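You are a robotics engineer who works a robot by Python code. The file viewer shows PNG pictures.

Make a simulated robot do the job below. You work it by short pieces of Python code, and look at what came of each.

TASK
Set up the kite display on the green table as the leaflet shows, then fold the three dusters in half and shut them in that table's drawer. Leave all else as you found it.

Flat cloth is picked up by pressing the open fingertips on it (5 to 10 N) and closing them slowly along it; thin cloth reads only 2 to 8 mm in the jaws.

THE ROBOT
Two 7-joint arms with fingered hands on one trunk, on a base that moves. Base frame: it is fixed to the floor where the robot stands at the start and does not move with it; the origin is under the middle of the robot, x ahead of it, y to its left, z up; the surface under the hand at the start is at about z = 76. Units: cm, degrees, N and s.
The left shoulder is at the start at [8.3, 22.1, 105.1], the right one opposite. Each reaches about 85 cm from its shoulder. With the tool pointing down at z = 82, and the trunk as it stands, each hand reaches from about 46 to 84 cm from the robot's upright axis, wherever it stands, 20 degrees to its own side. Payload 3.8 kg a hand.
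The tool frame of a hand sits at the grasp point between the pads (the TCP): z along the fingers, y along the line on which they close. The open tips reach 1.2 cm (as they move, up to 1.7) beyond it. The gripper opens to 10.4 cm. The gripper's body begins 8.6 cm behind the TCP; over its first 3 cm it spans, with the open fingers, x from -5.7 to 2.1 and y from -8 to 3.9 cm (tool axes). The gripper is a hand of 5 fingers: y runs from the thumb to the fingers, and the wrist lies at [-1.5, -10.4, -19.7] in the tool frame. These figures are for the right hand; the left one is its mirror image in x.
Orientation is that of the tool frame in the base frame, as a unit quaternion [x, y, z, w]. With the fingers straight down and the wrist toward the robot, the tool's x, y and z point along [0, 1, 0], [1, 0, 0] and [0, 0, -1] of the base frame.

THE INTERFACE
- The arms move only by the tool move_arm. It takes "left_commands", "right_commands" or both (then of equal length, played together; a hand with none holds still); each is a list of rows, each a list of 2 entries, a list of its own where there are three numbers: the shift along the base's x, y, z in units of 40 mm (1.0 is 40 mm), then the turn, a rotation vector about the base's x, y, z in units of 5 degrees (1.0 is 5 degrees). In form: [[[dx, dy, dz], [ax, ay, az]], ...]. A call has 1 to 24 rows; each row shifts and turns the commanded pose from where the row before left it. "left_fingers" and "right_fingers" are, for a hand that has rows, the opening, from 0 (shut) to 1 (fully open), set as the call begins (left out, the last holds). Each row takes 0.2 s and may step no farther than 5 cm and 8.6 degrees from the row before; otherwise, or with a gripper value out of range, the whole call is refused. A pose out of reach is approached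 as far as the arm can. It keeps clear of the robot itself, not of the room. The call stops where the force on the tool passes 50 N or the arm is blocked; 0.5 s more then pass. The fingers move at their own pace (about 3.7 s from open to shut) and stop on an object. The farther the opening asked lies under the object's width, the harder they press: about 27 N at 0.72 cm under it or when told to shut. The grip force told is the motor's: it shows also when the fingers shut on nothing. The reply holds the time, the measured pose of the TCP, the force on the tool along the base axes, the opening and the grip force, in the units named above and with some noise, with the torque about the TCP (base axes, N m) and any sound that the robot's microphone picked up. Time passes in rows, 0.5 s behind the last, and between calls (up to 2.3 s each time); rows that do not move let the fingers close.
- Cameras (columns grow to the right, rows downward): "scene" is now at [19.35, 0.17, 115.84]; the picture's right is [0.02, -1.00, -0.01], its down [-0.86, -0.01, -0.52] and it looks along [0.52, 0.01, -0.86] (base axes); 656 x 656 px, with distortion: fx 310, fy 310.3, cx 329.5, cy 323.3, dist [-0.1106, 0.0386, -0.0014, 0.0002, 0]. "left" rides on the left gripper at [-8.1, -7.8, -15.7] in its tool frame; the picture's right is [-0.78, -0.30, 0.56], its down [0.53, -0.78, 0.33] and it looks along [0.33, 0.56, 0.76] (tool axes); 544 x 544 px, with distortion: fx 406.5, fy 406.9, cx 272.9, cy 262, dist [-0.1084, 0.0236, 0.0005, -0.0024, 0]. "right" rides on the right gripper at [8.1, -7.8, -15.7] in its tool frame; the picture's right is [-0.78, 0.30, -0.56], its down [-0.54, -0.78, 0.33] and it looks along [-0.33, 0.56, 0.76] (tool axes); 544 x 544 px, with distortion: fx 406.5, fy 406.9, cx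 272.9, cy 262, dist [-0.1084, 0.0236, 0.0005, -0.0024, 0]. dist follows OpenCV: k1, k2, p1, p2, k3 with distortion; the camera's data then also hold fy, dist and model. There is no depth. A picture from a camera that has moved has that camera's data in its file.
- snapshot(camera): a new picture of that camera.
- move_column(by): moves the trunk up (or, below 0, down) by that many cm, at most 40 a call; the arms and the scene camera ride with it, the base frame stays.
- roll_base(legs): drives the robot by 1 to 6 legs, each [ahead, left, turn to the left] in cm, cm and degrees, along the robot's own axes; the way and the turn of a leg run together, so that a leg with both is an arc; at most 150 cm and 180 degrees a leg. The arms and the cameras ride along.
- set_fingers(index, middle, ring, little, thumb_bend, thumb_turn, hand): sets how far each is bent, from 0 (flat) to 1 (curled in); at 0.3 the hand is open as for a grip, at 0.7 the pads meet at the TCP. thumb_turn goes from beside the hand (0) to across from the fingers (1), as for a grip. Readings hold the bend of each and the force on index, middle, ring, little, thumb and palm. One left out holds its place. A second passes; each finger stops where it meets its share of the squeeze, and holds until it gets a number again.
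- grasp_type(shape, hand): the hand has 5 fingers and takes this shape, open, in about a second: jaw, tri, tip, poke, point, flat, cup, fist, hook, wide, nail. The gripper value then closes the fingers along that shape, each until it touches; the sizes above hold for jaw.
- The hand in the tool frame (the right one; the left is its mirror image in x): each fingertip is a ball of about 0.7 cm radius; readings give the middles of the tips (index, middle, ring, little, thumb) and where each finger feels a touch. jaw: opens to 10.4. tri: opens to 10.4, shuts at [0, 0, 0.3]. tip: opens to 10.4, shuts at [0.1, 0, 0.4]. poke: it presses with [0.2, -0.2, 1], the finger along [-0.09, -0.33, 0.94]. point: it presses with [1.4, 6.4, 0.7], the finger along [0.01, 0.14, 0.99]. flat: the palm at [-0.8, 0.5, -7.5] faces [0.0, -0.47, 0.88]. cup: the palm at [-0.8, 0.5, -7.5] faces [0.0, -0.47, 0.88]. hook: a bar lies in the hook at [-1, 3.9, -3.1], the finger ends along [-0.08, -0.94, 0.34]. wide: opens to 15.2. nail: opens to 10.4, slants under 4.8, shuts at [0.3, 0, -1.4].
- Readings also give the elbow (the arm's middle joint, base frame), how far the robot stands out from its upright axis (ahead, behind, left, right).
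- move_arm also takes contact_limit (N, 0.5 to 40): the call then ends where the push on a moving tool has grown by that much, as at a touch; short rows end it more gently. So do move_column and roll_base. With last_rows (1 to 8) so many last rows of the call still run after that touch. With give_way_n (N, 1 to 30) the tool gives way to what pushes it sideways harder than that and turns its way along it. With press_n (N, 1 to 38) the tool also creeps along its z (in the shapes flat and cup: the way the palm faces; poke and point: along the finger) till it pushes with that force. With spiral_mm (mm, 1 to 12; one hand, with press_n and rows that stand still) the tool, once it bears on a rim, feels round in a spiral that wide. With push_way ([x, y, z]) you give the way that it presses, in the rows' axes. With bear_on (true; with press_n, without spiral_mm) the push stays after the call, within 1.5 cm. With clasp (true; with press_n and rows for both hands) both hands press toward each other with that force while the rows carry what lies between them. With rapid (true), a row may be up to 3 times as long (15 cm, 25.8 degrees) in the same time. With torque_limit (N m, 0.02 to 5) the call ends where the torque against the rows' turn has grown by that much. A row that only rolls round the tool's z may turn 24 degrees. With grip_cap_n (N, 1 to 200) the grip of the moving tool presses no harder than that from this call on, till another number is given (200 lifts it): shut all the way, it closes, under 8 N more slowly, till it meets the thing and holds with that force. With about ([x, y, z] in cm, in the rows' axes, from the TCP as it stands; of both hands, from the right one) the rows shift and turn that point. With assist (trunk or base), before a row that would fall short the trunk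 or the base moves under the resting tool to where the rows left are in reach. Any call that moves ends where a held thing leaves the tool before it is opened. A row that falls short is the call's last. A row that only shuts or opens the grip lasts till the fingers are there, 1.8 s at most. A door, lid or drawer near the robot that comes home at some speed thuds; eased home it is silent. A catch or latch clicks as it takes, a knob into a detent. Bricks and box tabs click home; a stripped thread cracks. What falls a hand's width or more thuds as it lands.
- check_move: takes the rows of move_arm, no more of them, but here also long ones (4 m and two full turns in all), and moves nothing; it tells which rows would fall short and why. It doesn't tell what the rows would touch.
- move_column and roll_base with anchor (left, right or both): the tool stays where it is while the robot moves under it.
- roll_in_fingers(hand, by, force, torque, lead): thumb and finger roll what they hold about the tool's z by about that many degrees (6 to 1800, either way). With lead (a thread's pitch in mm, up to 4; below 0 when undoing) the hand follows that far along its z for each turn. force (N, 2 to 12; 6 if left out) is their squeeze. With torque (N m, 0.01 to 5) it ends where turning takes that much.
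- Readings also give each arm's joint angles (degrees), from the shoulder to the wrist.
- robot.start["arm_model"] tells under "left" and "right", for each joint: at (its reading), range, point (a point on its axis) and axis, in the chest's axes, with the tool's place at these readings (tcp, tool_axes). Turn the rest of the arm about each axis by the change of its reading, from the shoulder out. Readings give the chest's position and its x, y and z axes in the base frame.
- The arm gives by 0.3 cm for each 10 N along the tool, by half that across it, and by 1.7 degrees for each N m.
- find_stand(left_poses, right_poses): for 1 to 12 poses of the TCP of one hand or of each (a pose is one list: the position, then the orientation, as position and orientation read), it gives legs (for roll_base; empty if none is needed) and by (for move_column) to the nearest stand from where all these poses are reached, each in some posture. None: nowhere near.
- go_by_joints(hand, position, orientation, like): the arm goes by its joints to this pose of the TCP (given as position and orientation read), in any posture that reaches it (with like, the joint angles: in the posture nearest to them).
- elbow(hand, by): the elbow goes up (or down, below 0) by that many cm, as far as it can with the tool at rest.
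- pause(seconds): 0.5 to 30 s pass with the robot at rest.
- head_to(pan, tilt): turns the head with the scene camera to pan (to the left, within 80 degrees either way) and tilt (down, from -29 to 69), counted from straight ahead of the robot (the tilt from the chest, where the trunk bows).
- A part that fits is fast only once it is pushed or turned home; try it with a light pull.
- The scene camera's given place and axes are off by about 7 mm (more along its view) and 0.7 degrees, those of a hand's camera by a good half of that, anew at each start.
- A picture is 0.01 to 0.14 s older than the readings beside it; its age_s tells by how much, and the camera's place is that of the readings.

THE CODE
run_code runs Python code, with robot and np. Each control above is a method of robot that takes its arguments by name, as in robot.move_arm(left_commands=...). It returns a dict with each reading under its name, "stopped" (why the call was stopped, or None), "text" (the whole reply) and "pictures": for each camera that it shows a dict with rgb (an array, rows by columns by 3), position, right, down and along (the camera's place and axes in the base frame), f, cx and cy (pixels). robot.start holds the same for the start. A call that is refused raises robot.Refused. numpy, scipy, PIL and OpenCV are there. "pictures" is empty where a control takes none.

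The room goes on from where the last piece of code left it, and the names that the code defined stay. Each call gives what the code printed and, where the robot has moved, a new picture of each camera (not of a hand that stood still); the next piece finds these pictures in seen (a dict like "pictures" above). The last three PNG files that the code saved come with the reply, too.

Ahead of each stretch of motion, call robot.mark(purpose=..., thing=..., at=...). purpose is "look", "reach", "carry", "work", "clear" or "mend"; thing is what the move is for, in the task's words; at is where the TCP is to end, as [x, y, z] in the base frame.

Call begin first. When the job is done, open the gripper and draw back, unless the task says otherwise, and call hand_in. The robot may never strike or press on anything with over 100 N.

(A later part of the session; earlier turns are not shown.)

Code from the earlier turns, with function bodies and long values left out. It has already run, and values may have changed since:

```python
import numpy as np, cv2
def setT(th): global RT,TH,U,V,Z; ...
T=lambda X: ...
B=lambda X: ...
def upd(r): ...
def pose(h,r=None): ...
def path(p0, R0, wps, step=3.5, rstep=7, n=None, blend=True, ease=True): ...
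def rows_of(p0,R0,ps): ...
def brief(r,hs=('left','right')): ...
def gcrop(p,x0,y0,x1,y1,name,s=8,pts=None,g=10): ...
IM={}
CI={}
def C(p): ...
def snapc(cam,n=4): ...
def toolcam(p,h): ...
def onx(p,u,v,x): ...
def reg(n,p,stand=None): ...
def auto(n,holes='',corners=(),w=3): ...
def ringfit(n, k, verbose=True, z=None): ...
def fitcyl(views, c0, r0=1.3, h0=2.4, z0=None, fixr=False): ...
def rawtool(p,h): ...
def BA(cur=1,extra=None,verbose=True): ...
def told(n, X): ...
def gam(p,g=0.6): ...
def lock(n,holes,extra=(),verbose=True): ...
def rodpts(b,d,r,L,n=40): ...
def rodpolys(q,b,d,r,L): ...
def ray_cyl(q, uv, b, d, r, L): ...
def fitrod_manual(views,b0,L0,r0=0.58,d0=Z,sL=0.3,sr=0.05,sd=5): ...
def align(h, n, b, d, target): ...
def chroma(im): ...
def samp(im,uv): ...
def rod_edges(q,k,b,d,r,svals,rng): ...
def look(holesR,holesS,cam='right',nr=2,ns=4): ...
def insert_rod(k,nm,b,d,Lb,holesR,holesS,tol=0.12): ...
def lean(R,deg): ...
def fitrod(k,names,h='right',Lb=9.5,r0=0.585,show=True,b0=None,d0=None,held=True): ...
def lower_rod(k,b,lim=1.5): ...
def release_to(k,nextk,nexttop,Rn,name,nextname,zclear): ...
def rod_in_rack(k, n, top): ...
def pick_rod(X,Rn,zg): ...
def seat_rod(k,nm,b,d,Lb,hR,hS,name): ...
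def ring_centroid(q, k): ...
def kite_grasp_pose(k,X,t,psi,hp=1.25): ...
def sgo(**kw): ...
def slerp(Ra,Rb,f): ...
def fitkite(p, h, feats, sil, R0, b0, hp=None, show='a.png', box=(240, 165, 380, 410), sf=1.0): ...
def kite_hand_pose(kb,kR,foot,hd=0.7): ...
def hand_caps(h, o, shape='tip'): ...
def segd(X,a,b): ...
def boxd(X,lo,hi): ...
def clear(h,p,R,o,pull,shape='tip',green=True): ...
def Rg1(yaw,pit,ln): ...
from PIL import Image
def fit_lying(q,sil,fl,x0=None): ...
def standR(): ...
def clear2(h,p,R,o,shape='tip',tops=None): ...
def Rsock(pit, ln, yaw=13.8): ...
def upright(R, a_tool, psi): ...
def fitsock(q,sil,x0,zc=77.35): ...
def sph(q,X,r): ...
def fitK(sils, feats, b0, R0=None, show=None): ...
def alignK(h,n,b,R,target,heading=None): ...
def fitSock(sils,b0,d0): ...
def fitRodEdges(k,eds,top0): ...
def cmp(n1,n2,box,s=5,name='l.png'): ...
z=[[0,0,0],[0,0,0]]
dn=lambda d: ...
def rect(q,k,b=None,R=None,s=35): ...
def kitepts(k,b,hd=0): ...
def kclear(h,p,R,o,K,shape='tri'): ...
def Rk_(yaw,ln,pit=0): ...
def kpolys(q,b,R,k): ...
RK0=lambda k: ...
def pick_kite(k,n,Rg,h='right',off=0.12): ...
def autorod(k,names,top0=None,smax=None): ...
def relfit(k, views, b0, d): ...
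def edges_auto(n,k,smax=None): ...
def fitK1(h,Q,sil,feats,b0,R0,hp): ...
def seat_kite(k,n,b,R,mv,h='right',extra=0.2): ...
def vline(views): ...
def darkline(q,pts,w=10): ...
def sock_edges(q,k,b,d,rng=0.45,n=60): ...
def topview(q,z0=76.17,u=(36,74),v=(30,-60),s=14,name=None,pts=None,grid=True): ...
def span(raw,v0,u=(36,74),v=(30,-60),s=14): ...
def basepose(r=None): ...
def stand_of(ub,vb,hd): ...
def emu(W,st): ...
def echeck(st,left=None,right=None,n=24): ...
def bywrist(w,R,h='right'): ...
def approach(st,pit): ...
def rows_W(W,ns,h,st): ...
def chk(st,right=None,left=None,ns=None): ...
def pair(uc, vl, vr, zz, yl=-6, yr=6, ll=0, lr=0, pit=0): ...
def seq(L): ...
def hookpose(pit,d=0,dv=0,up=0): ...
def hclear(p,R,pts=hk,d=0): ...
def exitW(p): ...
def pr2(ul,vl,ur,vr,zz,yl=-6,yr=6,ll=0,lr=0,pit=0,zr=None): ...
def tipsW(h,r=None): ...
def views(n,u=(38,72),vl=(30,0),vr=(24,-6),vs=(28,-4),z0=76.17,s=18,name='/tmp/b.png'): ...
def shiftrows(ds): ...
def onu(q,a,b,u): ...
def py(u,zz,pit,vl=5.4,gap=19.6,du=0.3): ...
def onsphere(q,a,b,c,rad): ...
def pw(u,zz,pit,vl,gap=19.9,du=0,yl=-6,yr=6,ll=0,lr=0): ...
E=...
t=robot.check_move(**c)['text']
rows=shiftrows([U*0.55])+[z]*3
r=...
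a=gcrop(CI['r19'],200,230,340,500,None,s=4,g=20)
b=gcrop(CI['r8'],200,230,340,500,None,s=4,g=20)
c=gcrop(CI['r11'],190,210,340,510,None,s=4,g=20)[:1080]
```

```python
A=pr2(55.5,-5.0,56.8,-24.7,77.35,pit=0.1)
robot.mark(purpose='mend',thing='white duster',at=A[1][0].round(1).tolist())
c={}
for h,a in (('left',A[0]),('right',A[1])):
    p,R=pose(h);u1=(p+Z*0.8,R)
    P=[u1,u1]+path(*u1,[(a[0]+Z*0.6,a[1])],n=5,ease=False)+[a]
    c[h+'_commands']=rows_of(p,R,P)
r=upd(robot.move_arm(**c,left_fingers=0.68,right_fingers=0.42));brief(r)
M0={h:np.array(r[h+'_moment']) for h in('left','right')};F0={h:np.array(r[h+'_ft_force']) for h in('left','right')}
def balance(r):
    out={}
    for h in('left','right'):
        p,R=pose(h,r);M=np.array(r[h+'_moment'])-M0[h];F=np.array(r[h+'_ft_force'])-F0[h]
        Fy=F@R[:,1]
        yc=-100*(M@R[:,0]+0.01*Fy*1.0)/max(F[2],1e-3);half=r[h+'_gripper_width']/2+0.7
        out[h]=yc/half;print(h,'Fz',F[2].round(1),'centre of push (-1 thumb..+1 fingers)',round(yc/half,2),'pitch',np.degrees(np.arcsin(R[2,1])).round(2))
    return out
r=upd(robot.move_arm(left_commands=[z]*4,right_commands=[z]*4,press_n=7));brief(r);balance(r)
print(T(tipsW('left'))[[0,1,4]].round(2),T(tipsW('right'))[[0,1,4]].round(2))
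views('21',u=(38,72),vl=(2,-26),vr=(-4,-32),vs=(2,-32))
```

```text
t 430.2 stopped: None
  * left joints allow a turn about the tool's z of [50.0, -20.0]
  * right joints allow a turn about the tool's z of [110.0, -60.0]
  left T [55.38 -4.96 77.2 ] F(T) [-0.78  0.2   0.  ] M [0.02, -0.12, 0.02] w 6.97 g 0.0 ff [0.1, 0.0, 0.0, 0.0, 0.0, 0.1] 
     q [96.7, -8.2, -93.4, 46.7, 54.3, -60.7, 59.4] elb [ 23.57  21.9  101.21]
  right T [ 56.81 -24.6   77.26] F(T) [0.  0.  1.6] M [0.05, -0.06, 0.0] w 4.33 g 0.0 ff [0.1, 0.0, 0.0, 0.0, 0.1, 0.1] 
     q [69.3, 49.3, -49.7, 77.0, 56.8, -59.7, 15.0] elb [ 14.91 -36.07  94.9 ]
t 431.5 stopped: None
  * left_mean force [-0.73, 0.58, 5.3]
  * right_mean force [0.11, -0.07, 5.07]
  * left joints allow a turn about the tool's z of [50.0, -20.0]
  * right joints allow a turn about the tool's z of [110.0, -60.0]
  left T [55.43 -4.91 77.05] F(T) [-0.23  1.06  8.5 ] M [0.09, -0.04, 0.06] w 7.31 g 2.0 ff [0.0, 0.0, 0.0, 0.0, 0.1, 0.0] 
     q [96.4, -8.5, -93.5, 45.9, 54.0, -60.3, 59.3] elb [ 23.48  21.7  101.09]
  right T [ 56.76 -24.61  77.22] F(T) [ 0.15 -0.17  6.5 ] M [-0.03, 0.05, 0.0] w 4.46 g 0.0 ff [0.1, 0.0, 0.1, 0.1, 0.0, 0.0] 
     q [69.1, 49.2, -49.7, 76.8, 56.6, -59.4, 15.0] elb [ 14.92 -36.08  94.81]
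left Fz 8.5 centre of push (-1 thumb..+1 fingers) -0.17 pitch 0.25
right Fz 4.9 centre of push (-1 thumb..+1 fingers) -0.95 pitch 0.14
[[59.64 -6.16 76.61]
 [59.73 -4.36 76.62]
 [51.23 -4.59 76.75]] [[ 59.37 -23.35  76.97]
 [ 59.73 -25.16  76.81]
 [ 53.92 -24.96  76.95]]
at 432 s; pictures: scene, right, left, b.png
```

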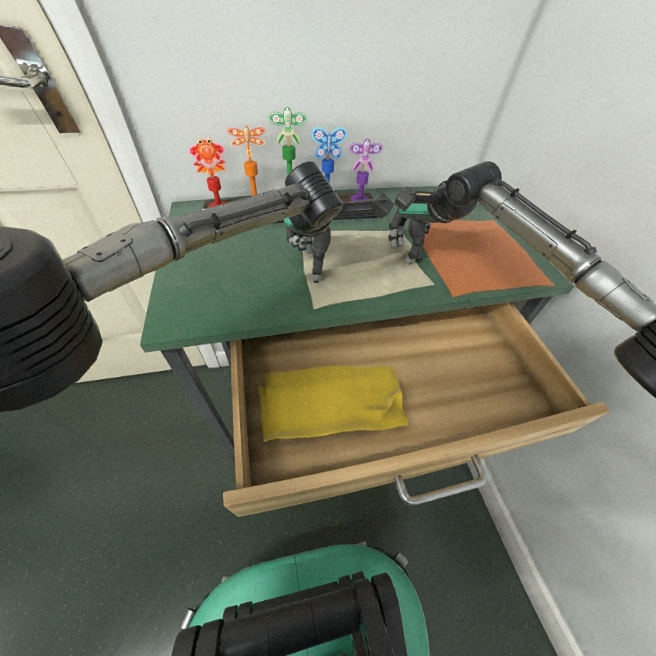

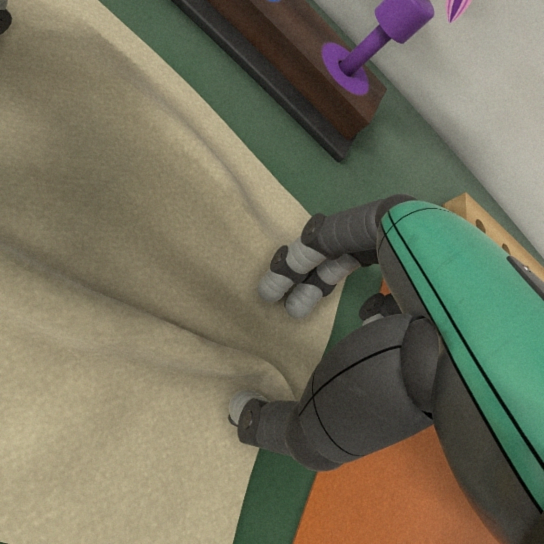

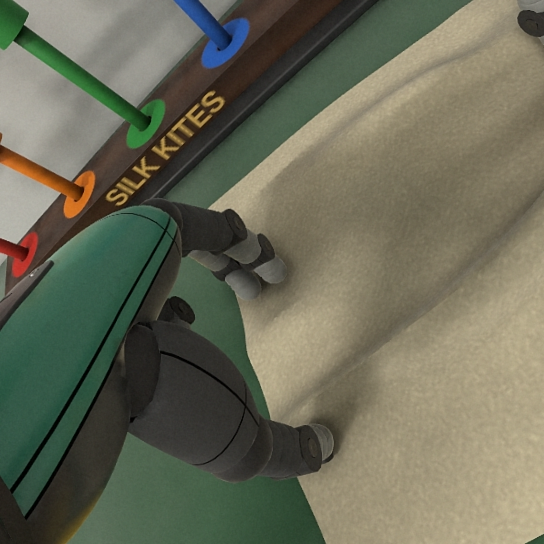

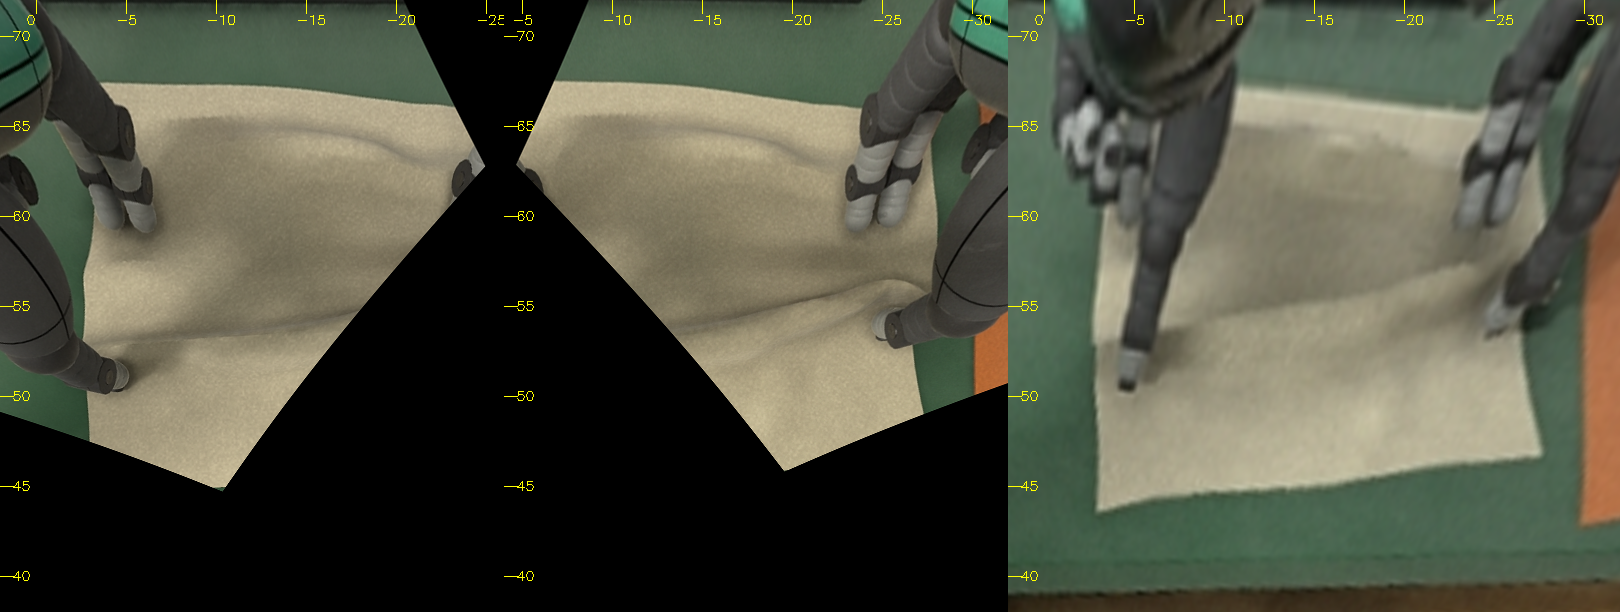

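```python
robot.mark(purpose='work',thing='white duster',at=pose('right')[0].round(1).tolist())
rot=lambda a:[[0,0,0],(V*a/5).tolist()]
r=upd(robot.move_arm(left_commands=[rot(0.25)]+[z]*5,right_commands=[rot(0.6)]+[z]*5,press_n=7,left_fingers=0,right_fingers=0,grip_cap_n=15));brief(r);print(r['left_fingertips'],r['right_fingertips'])
views('22',u=(38,72),vl=(2,-26),vr=(-4,-32),vs=(2,-32))
a=gcrop(CI['l22'],200,260,380,440,None,s=4,g=20);b=gcrop(CI['r22'],170,260,350,440,None,s=4,g=20);Image.fromarray(np.hstack([a,b])).save('/tmp/a.png')
```

```text
t 433.4 stopped: None
  * left_mean force [1.72, 0.2, 5.39]
  * right_mean force [1.05, 1.02, 7.44]
  * left joints allow a turn about the tool's z of [50.0, -20.0]
  * right joints allow a turn about the tool's z of [110.0, -60.0]
  left T [55.54 -4.96 76.9 ] F(T) [ 2.34 -0.06  4.7 ] M [0.0, -0.18, 0.03] w 1.52 g 15.4 ff [0.0, 0.0, 0.0, 0.0, 0.0, 0.0] 
     q [96.2, -8.5, -93.4, 45.8, 53.9, -59.9, 59.2] elb [ 23.48  21.71 100.99]
  right T [ 56.75 -24.68  77.28] F(T) [-1.97  0.45  7.5 ] M [-0.02, 0.04, 0.02] w 2.4 g 5.2 ff [0.0, 0.1, 0.0, 0.1, 0.1, 0.0] 
     q [69.7, 48.8, -49.8, 76.1, 57.2, -60.4, 14.1] elb [ 15.09 -35.92  94.91]
[[-0.76, 1.25, 0.26], [0.94, 1.02, 0.08], [2.5, -0.43, -6.51], [3.69, -0.6, -7.0], [-0.19, -0.2, -0.22]] [[0.79, 2.49, 0.4], [-0.9, 2.88, 0.41], [-2.56, -0.74, -5.62], [-3.63, -0.69, -6.14], [-0.02, -1.71, 0.39]]
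at 434 s; pictures: scene, right, left, b.png, a.png
```

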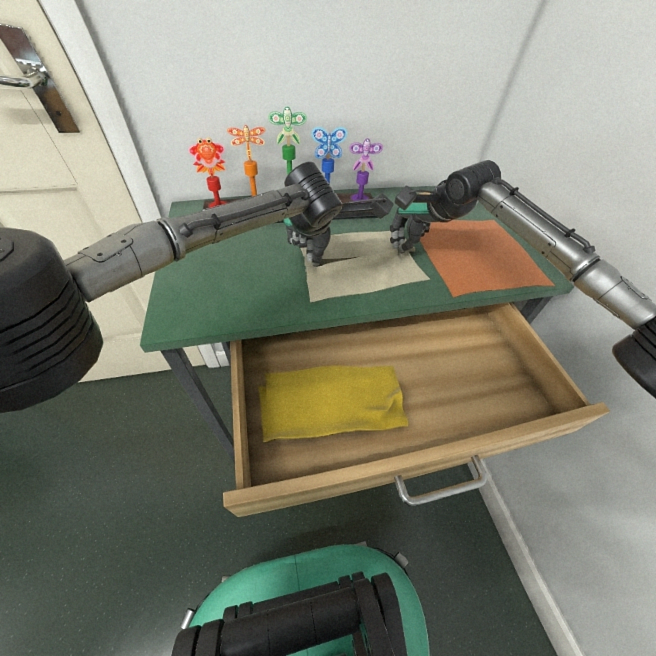

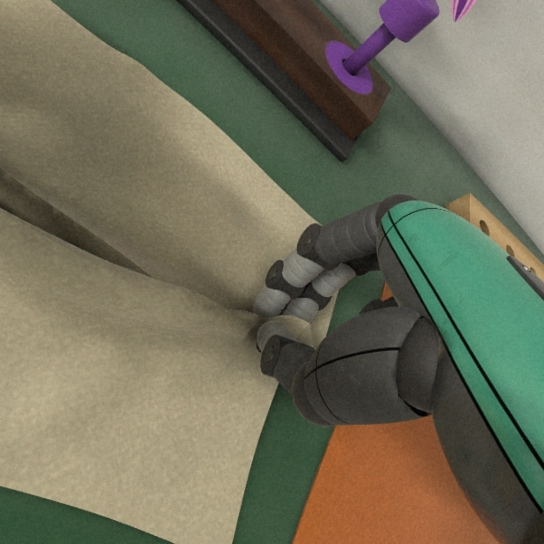

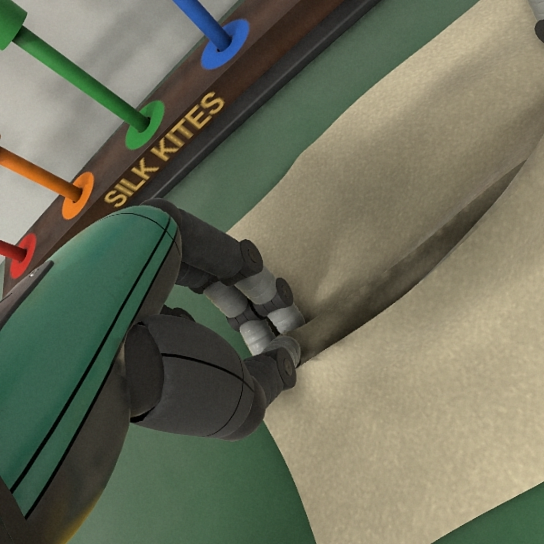

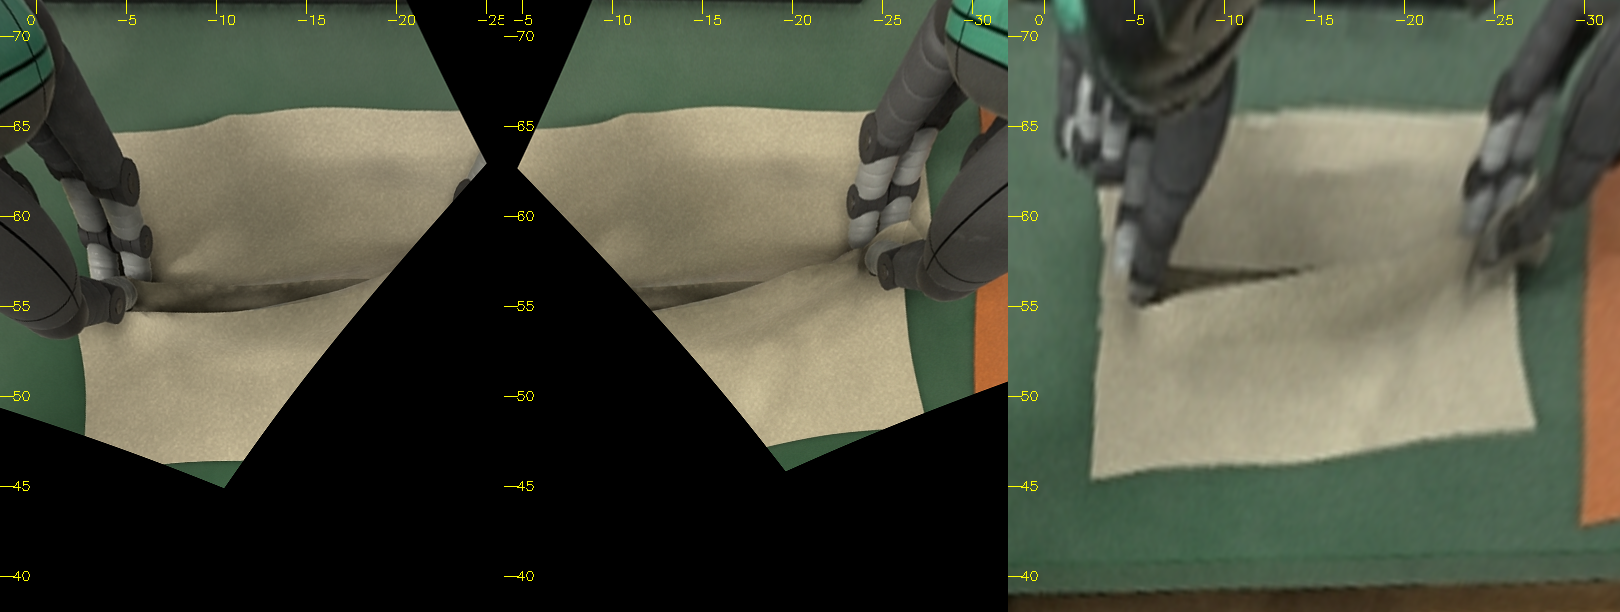

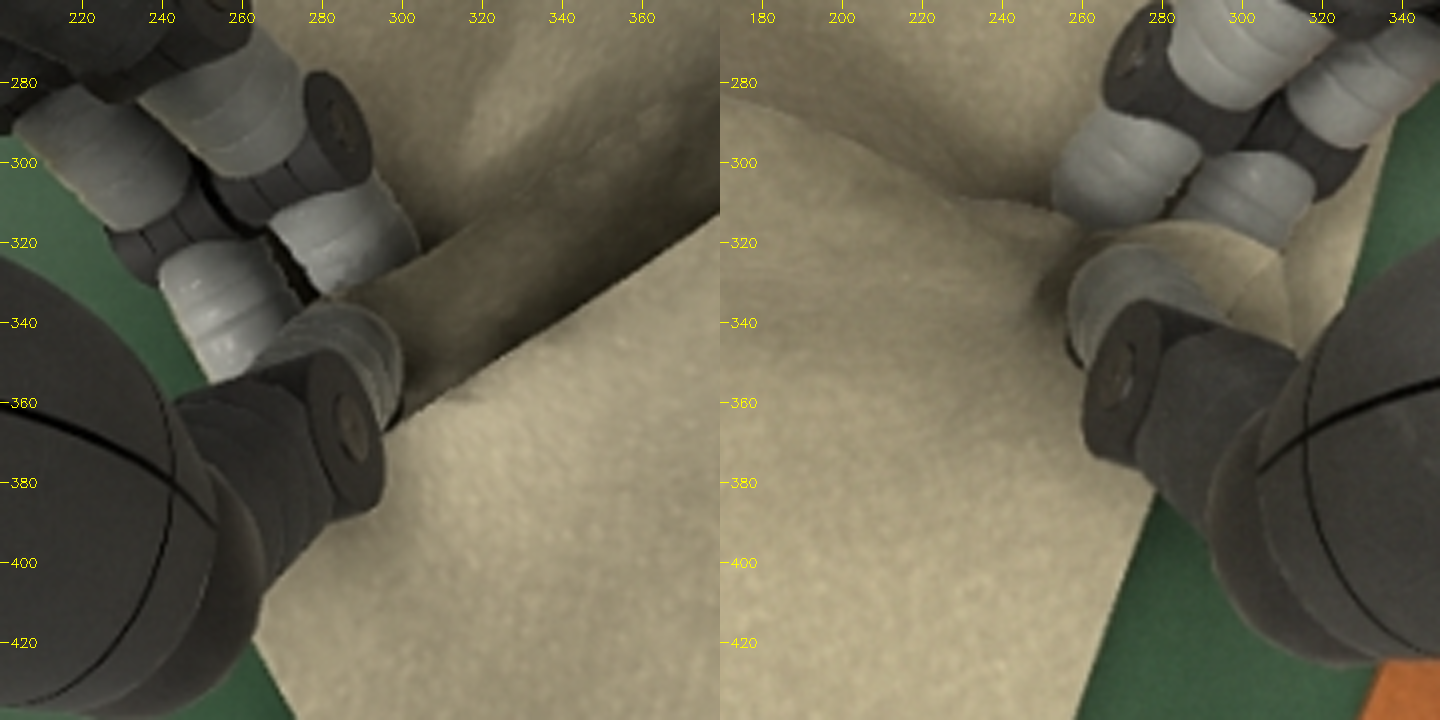

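```python
A=pr2(54.7,-5.0,56.2,-24.3,77.5,pit=0.2)
robot.mark(purpose='mend',thing='white duster',at=A[1][0].round(1).tolist())
c={}
for h,a in (('left',A[0]),('right',A[1])):
    p,R=pose(h);u1=(p+Z*1.9,R)
    P=[(p+Z*0.9,R),u1]+path(*u1,[(a[0]+Z*1.2,a[1])],n=6,ease=False)+[(a[0]+Z*0.5,a[1]),(a[0]+Z*0.3,a[1])]
    c[h+'_commands']=rows_of(p,R,P)
r=upd(robot.move_arm(**c,left_fingers=0.58,right_fingers=0.56));brief(r)
M0={h:np.array(r[h+'_moment']) for h in('left','right')};F0={h:np.array(r[h+'_ft_force']) for h in('left','right')}
print(T(tipsW('left'))[[0,1,4]].round(2),T(tipsW('right'))[[0,1,4]].round(2))
views('23',u=(38,72),vl=(2,-26),vr=(-4,-32),vs=(2,-32))
a=gcrop(CI['l23'],200,230,460,490,None,s=3,g=20);b=gcrop(CI['r23'],90,230,350,490,None,s=3,g=20);Image.fromarray(np.hstack([a,b])).save('/tmp/a.png')
```

```text
t 436.6 stopped: None
  * left joints allow a turn about the tool's z of [60.0, -20.0]
  * right joints allow a turn about the tool's z of [110.0, -60.0]
  left T [54.62 -5.05 77.39] F(T) [-0.61  0.35 -0.1 ] M [-0.02, -0.11, -0.01] w 6.07 g 0.0 ff [0.0, 0.0, 0.0, 0.1, 0.0, 0.0] 
     q [96.6, -6.7, -92.7, 50.4, 53.0, -62.3, 60.9] elb [ 23.69  22.71 101.19]
  right T [ 56.23 -24.35  77.31] F(T) [-0.15 -0.37 -0.2 ] M [0.06, -0.02, 0.02] w 5.68 g 0.1 ff [0.1, 0.1, 0.1, 0.1, 0.0, 0.0] 
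     q [68.5, 50.0, -49.3, 79.2, 56.0, -60.4, 16.4] elb [ 14.58 -36.39  94.81]
[[58.25 -6.16 76.99]
 [58.41 -4.47 76.99]
 [50.82 -4.68 77.11]] [[ 59.75 -23.07  76.89]
 [ 59.91 -24.8   76.88]
 [ 52.52 -24.75  76.98]]
at 437 s; pictures: scene, right, left, b.png, a.png
```

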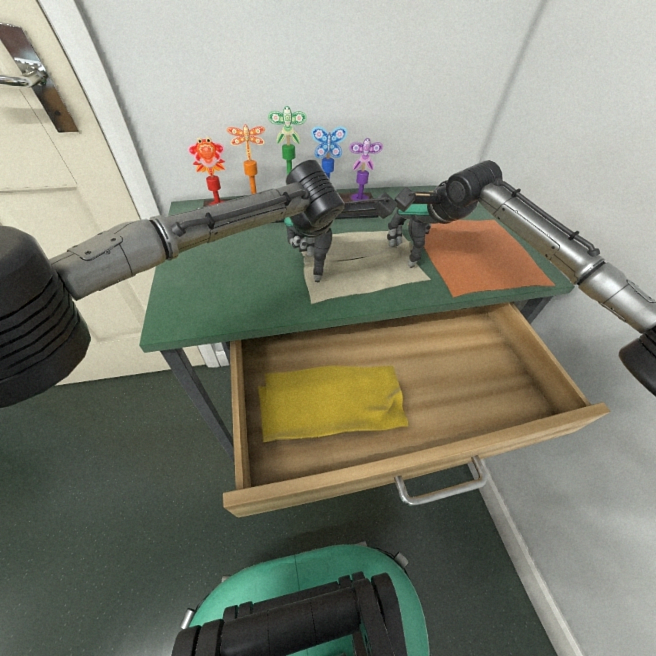

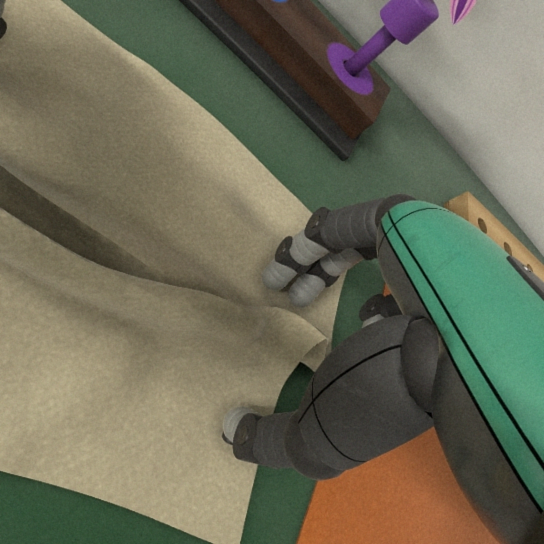

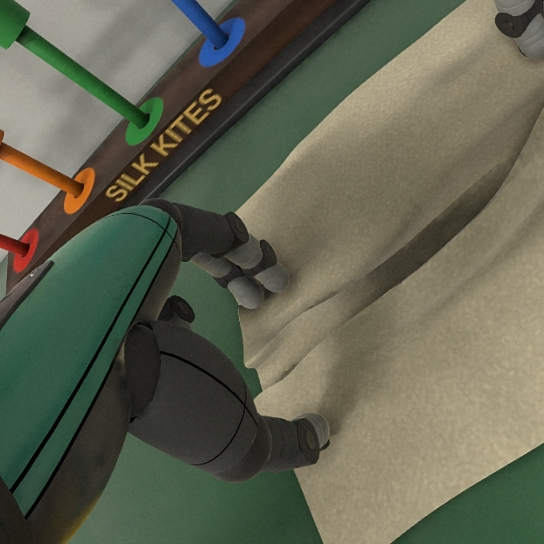

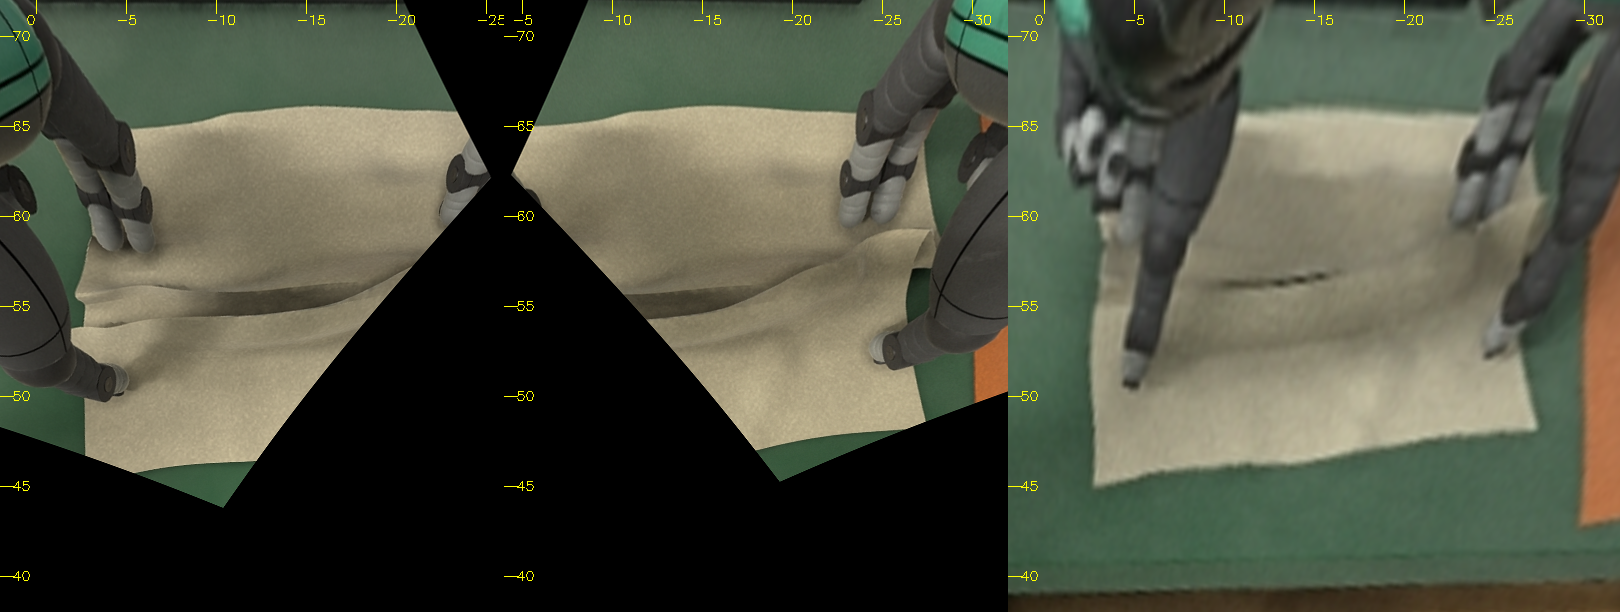

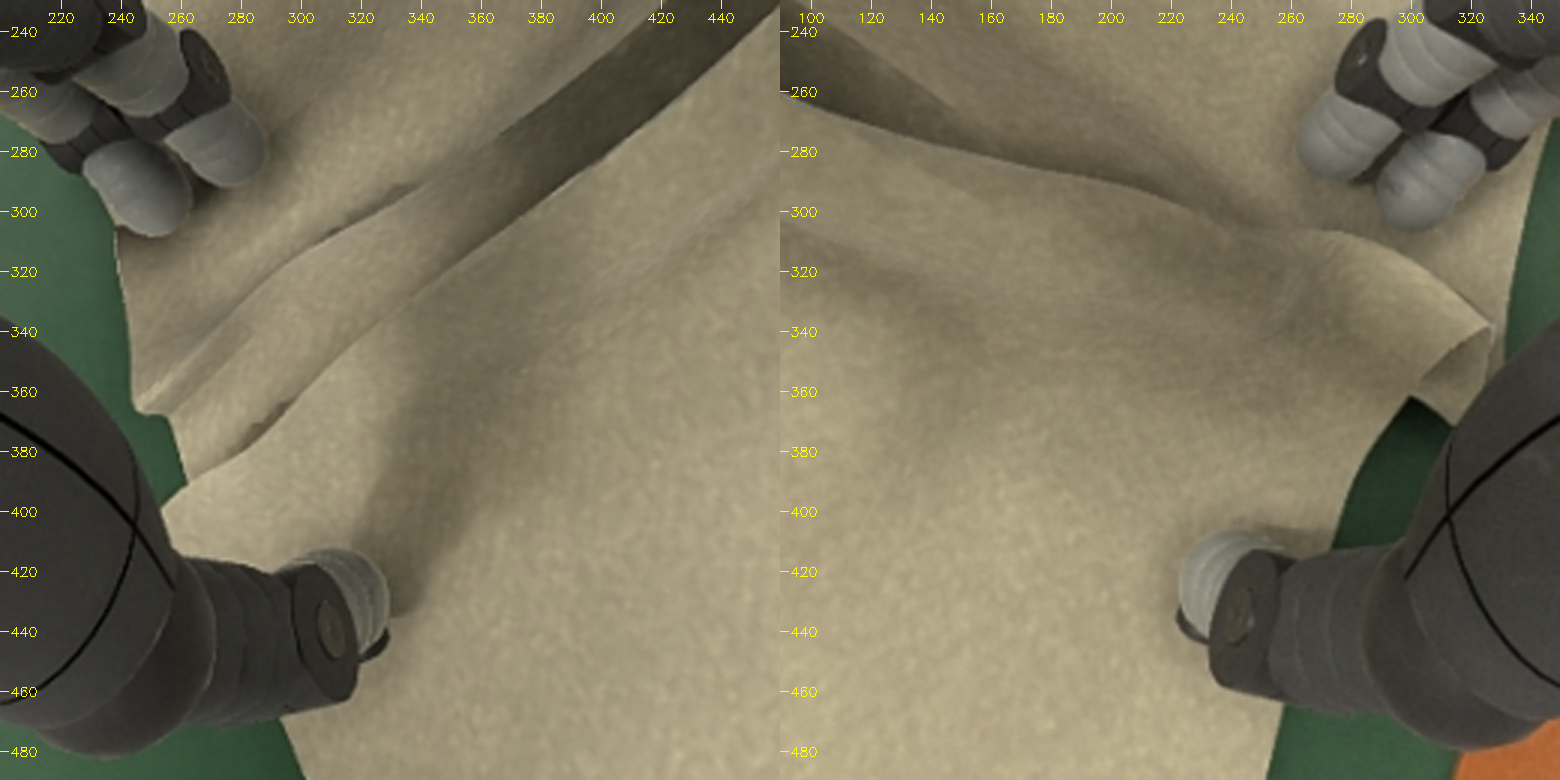

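```python
r=upd(robot.move_arm(left_commands=[z]*3,right_commands=[z]*3,press_n=6));balance(r)
def row(d,a=0): return [(np.array(d)/4).tolist(),(V*a/5).tolist()]
rl=[row(-U*0.2,-0.15)]*8; rr_=[row(-U*0.28,-0.15)]*8
r=upd(robot.move_arm(left_commands=rl,right_commands=rr_,press_n=6,left_fingers=1.0,right_fingers=1.0));brief(r);balance(r)
print(T(tipsW('left'))[[0,1,4]].round(2),T(tipsW('right'))[[0,1,4]].round(2))
views('24',u=(38,72),vl=(2,-26),vr=(-4,-32),vs=(2,-32))
```

```text
left Fz 6.7 centre of push (-1 thumb..+1 fingers) -0.15 pitch 0.16
right Fz 5.2 centre of push (-1 thumb..+1 fingers) 0.07 pitch 0.37
t 439.7 stopped: None
  * left joints allow a turn about the tool's z of [70.0, -30.0]
  * right joints allow a turn about the tool's z of [120.0, -80.0]
  left T [53.05 -5.   76.89] F(T) [ 2.12 -0.62  6.8 ] M [0.01, 0.01, 0.03] w 9.52 g 0.0 ff [0.0, 0.0, 0.0, 0.0, 0.1, 0.0] 
     q [96.1, -3.9, -93.5, 57.3, 50.1, -63.9, 65.7] elb [ 23.91  24.13 100.79]
  right T [ 54.15 -24.25  77.04] F(T) [ 4.7  -0.35  6.6 ] M [-0.03, 0.05, 0.09] w 10.22 g 0.1 ff [0.0, 0.0, 0.1, 0.1, 0.1, 0.1] 
     q [64.5, 54.3, -48.5, 86.4, 54.9, -58.9, 20.2] elb [ 12.56 -37.96  94.7 ]
left Fz 6.9 centre of push (-1 thumb..+1 fingers) -0.36 pitch 0.76
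right Fz 6.8 centre of push (-1 thumb..+1 fingers) -0.39 pitch 1.2
[[58.79 -6.31 76.73]
 [58.82 -4.63 76.55]
 [47.36 -4.53 76.6 ]] [[ 59.97 -22.64  76.88]
 [ 60.16 -24.43  76.8 ]
 [ 48.35 -24.95  76.76]]
at 446 s; pictures: scene, right, left, b.png
```

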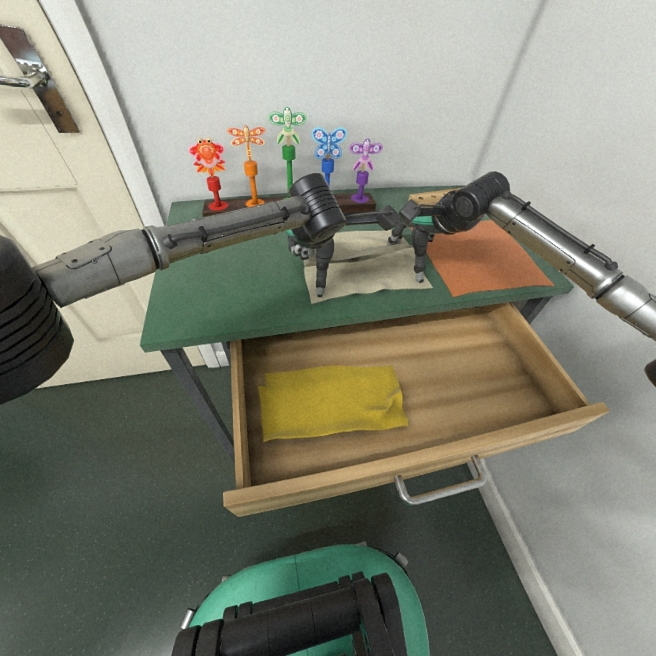

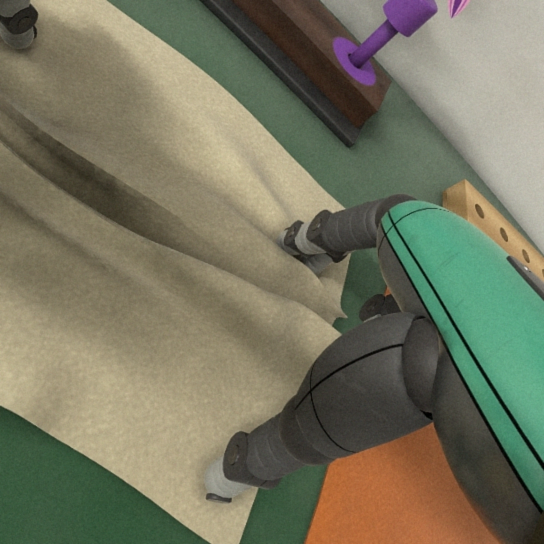

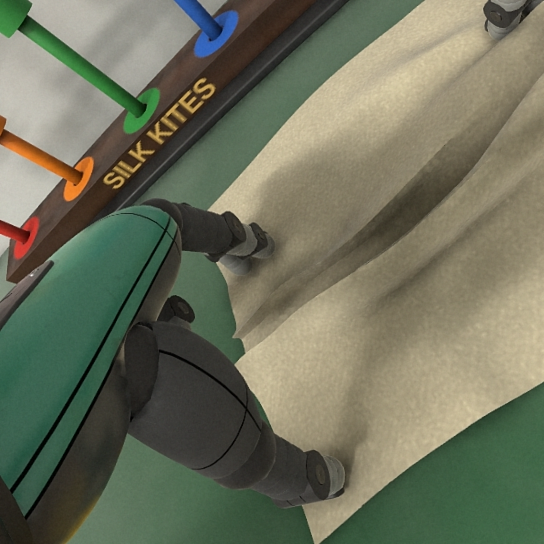

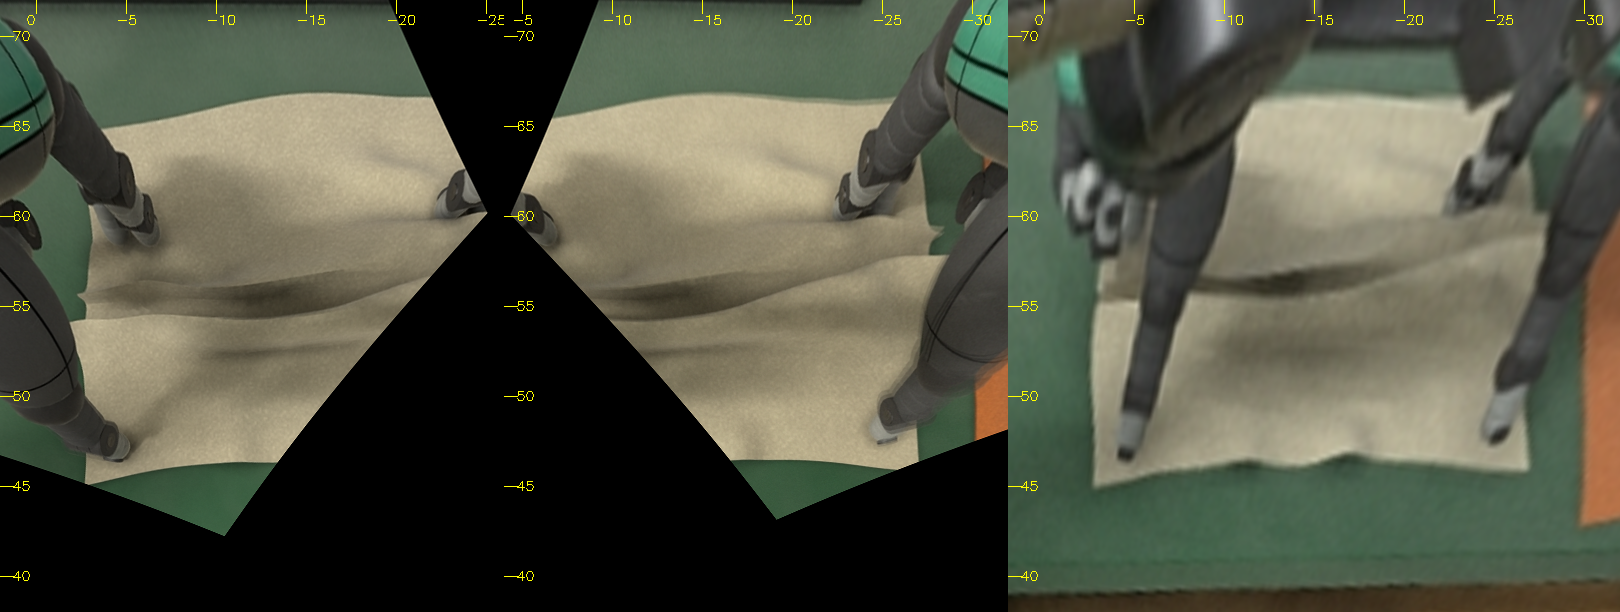

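```python
for c_,k in (('scene','s'),('left','l'),('right','r')): reg(k+'25',snapc(c_,12))
from scipy.ndimage import gaussian_filter,uniform_filter
def sweep(qa,qb,u,v,zs,s=20,win=15):
    best=None;sc=[]
    for z0 in zs:
        ims=[]
        for q in (qa,qb):
            g=topview(q,z0=z0,u=u,v=v,s=s,grid=False)[0].astype(float).mean(2);g=gaussian_filter(g,0.8)-gaussian_filter(g,3.5);ims.append(np.clip(g,-4,4))
        a,b=ims;f=lambda x:gaussian_filter(x,win/2.5)
        sc.append(f(a*b)/np.sqrt(f(a*a)*f(b*b)+1e-6))
    sc=np.array(sc);return np.array(zs)[sc.argmax(0)],sc.max(0)
zs=np.arange(75.6,79.6,0.05)
Zm,Sc=sweep(CI['l25'],CI['r25'],(44,68),(-4,-26),zs)
col=cv2.applyColorMap(np.clip((Zm-75.8)/3.2*255,0,255).astype(np.uint8),cv2.COLORMAP_JET)[...,::-1].copy();col[Sc<0.3]=0
tv=topview(CI['l25'],z0=76.8,u=(44,68),v=(-4,-26),s=20)[0]
Image.fromarray(np.hstack([col,tv])).resize((1760,960)).save('/tmp/a.png')
for vv in (-11,-13,-15,-17,-19):
    j=int((-4-vv)*20);print(vv,' '.join(f"{68-i/20:.1f}:{Zm[i,j]-76.17:.1f}" for i in range(120,400,10) if Sc[i,j]>0.3))
a=gcrop(CI['l25'],200,130,544,430,None,s=3,g=20);b=gcrop(CI['r25'],20,130,364,430,None,s=3,g=20);Image.fromarray(np.hstack([a,b])).save('/tmp/b.png')
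gcrop(CI['s25'],290,220,450,310,'/tmp/c.png',s=8)
```

```text
-11 62.0:3.4 61.5:3.4 61.0:3.4 59.0:-0.6 58.5:-0.6 58.0:-0.6 57.5:-0.6 57.0:-0.6 56.5:-0.4 56.0:0.2 55.5:0.7 55.0:0.9 54.5:0.5 54.0:0.8 53.5:1.2 53.0:1.6 52.5:-0.5
-13 62.0:3.4 61.5:3.4 59.0:-0.6 58.5:-0.6 58.0:-0.5 57.5:-0.3 57.0:-0.1 56.5:0.2 56.0:0.6 55.5:1.0 55.0:-0.6 54.5:2.7 54.0:0.8 53.5:1.2 53.0:-0.6 52.5:-0.6 52.0:1.1 51.5:1.7 51.0:2.0
-15 61.5:1.9 61.0:2.0 60.5:1.9 60.0:-0.6 59.5:-0.6 59.0:-0.6 58.5:-0.5 58.0:-0.4 57.5:-0.2 57.0:0.1 56.5:0.5 56.0:0.9 55.5:-0.6 55.0:-0.6 54.5:0.3 54.0:1.2 53.5:1.3 53.0:2.7 52.5:0.9 52.0:1.3 51.5:2.6 51.0:3.4 50.5:3.4 50.0:-0.6 49.5:-0.6 49.0:1.3
-17 62.0:-0.6 60.5:2.0 60.0:-0.6 59.5:-0.6 59.0:-0.4 58.5:-0.2 58.0:0.0 57.5:0.1 57.0:0.2 56.5:0.2 56.0:-0.6 55.5:-0.5 55.0:0.0 54.5:0.7 54.0:1.3 53.5:-0.6 53.0:0.6 52.5:1.0 52.0:2.0 51.5:3.4
-19 62.0:-0.6 61.5:-0.6 61.0:-0.6 60.5:-0.6 60.0:-0.4 59.5:-0.1 59.0:0.1 58.5:0.1 58.0:0.2 57.5:0.2 57.0:-0.3 56.5:-0.6 56.0:-0.4 55.5:0.2 55.0:0.9 54.5:1.3 54.0:2.5 53.5:-0.6 53.0:-0.5 52.5:3.3
at 464 s; pictures: a.png, c.png
```

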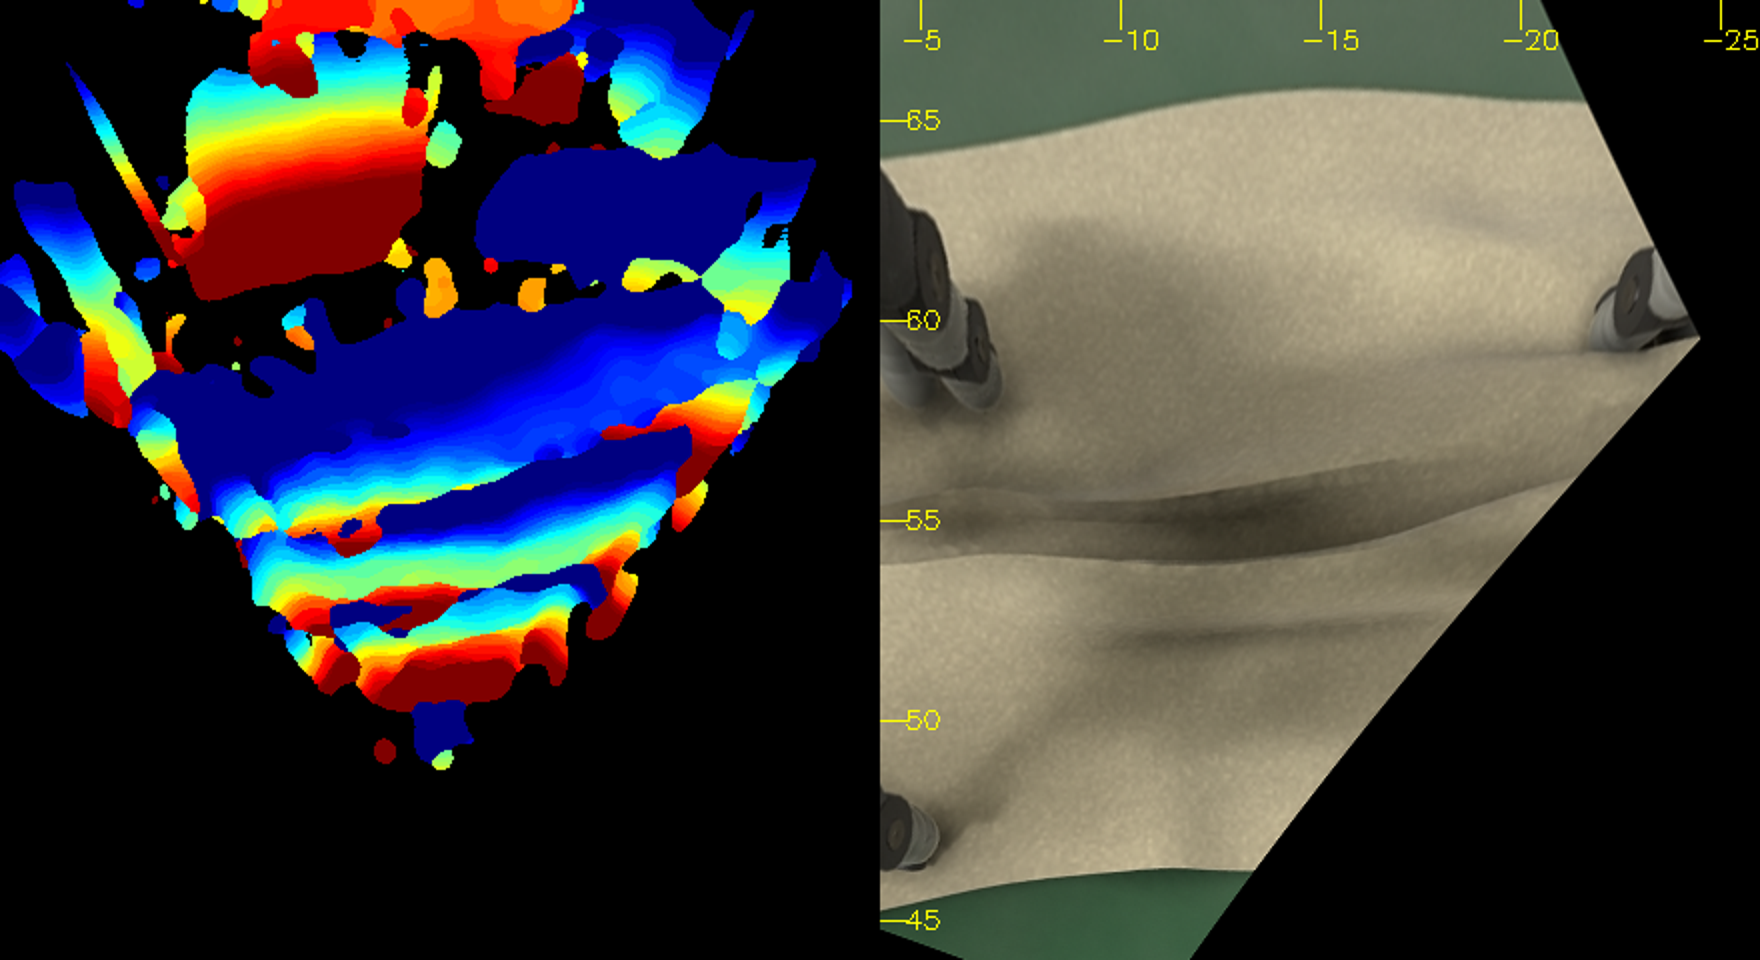

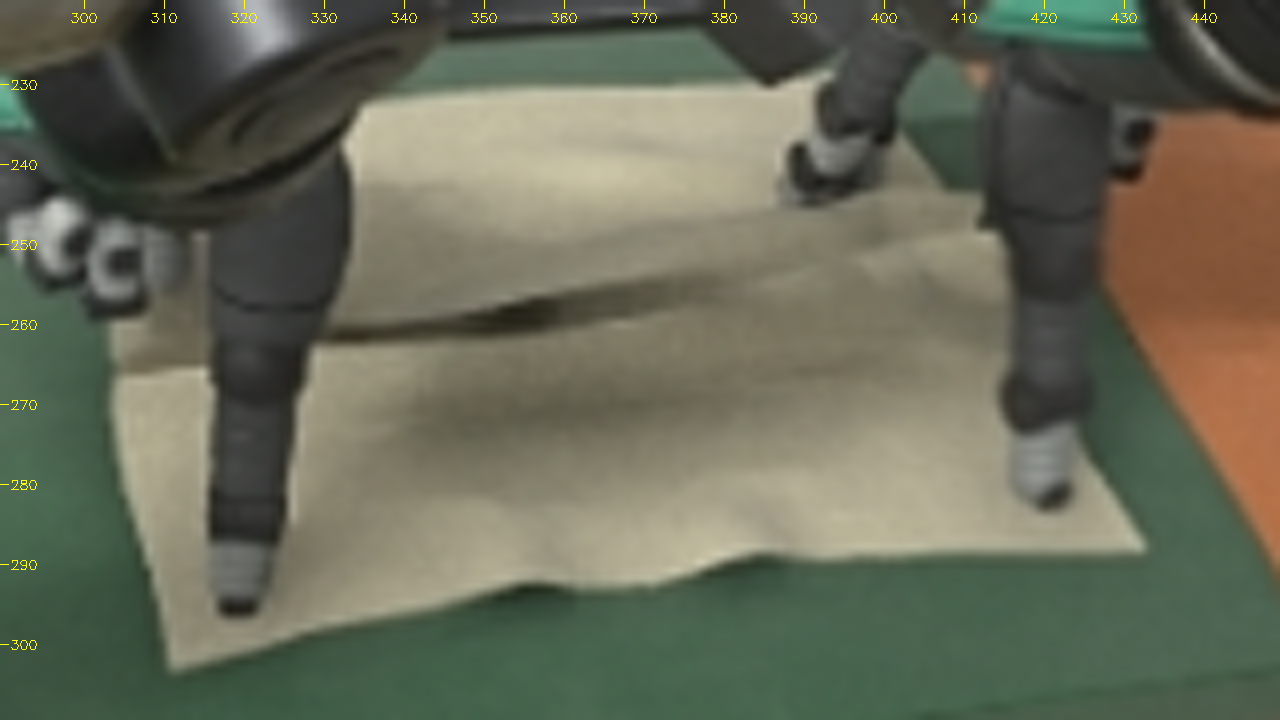

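```python
A=pr2(54.1,-5.0,56.35,-24.7,77.45,pit=0.1)
robot.mark(purpose='mend',thing='white duster',at=A[1][0].round(1).tolist())
c={}
for h,a in (('left',A[0]),('right',A[1])):
    p,R=pose(h);u1=(p+Z*3.0,R)
    P=[(p+Z*1.5,R),u1]+path(*u1,[(a[0]+Z*2.6,a[1])],n=10,ease=False)
    c[h+'_commands']=rows_of(p,R,P)
r=upd(robot.move_arm(**{k:v[:2] for k,v in c.items()}))
r=upd(robot.move_arm(**{k:v[2:] for k,v in c.items()},left_fingers=0.38,right_fingers=0.22));brief(r)
M0={h:np.array(r[h+'_moment']) for h in('left','right')};F0={h:np.array(r[h+'_ft_force']) for h in('left','right')}
print(T(tipsW('left'))[[0,1,4]].round(2),T(tipsW('right'))[[0,1,4]].round(2))
views('26',u=(38,72),vl=(2,-26),vr=(-4,-32),vs=(2,-32))
a=gcrop(CI['l26'],200,230,460,490,None,s=3,g=20);b=gcrop(CI['r26'],90,230,350,490,None,s=3,g=20);Image.fromarray(np.hstack([a,b])).save('/tmp/a.png')
```

```text
t 467.9 stopped: None
  * left joints allow a turn about the tool's z of [70.0, -30.0]
  * right joints allow a turn about the tool's z of [110.0, -60.0]
  left T [54.09 -4.99 79.76] F(T) [-0.89  0.46  0.  ] M [-0.01, -0.14, -0.02] w 4.05 g 0.1 ff [0.1, 0.0, 0.0, 0.0, 0.0, 0.0] 
     q [98.1, -4.8, -90.7, 54.8, 52.1, -65.7, 61.8] elb [ 23.93  23.68 101.99]
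  right T [ 56.15 -24.77  79.57] F(T) [-0.32  0.02 -0.2 ] M [0.02, -0.04, -0.01] w 2.32 g 0.1 ff [0.0, 0.0, 0.0, 0.0, 0.1, 0.0] 
     q [69.6, 50.7, -47.5, 79.9, 57.4, -63.1, 14.9] elb [ 14.57 -36.71  95.4 ]
[[56.73 -6.07 79.37]
 [56.84 -4.37 79.39]
 [51.33 -4.74 79.4 ]] [[ 57.89 -23.64  79.19]
 [ 58.17 -25.47  79.2 ]
 [ 54.19 -25.03  79.23]]
at 468 s; pictures: scene, right, left, b.png, a.png
```

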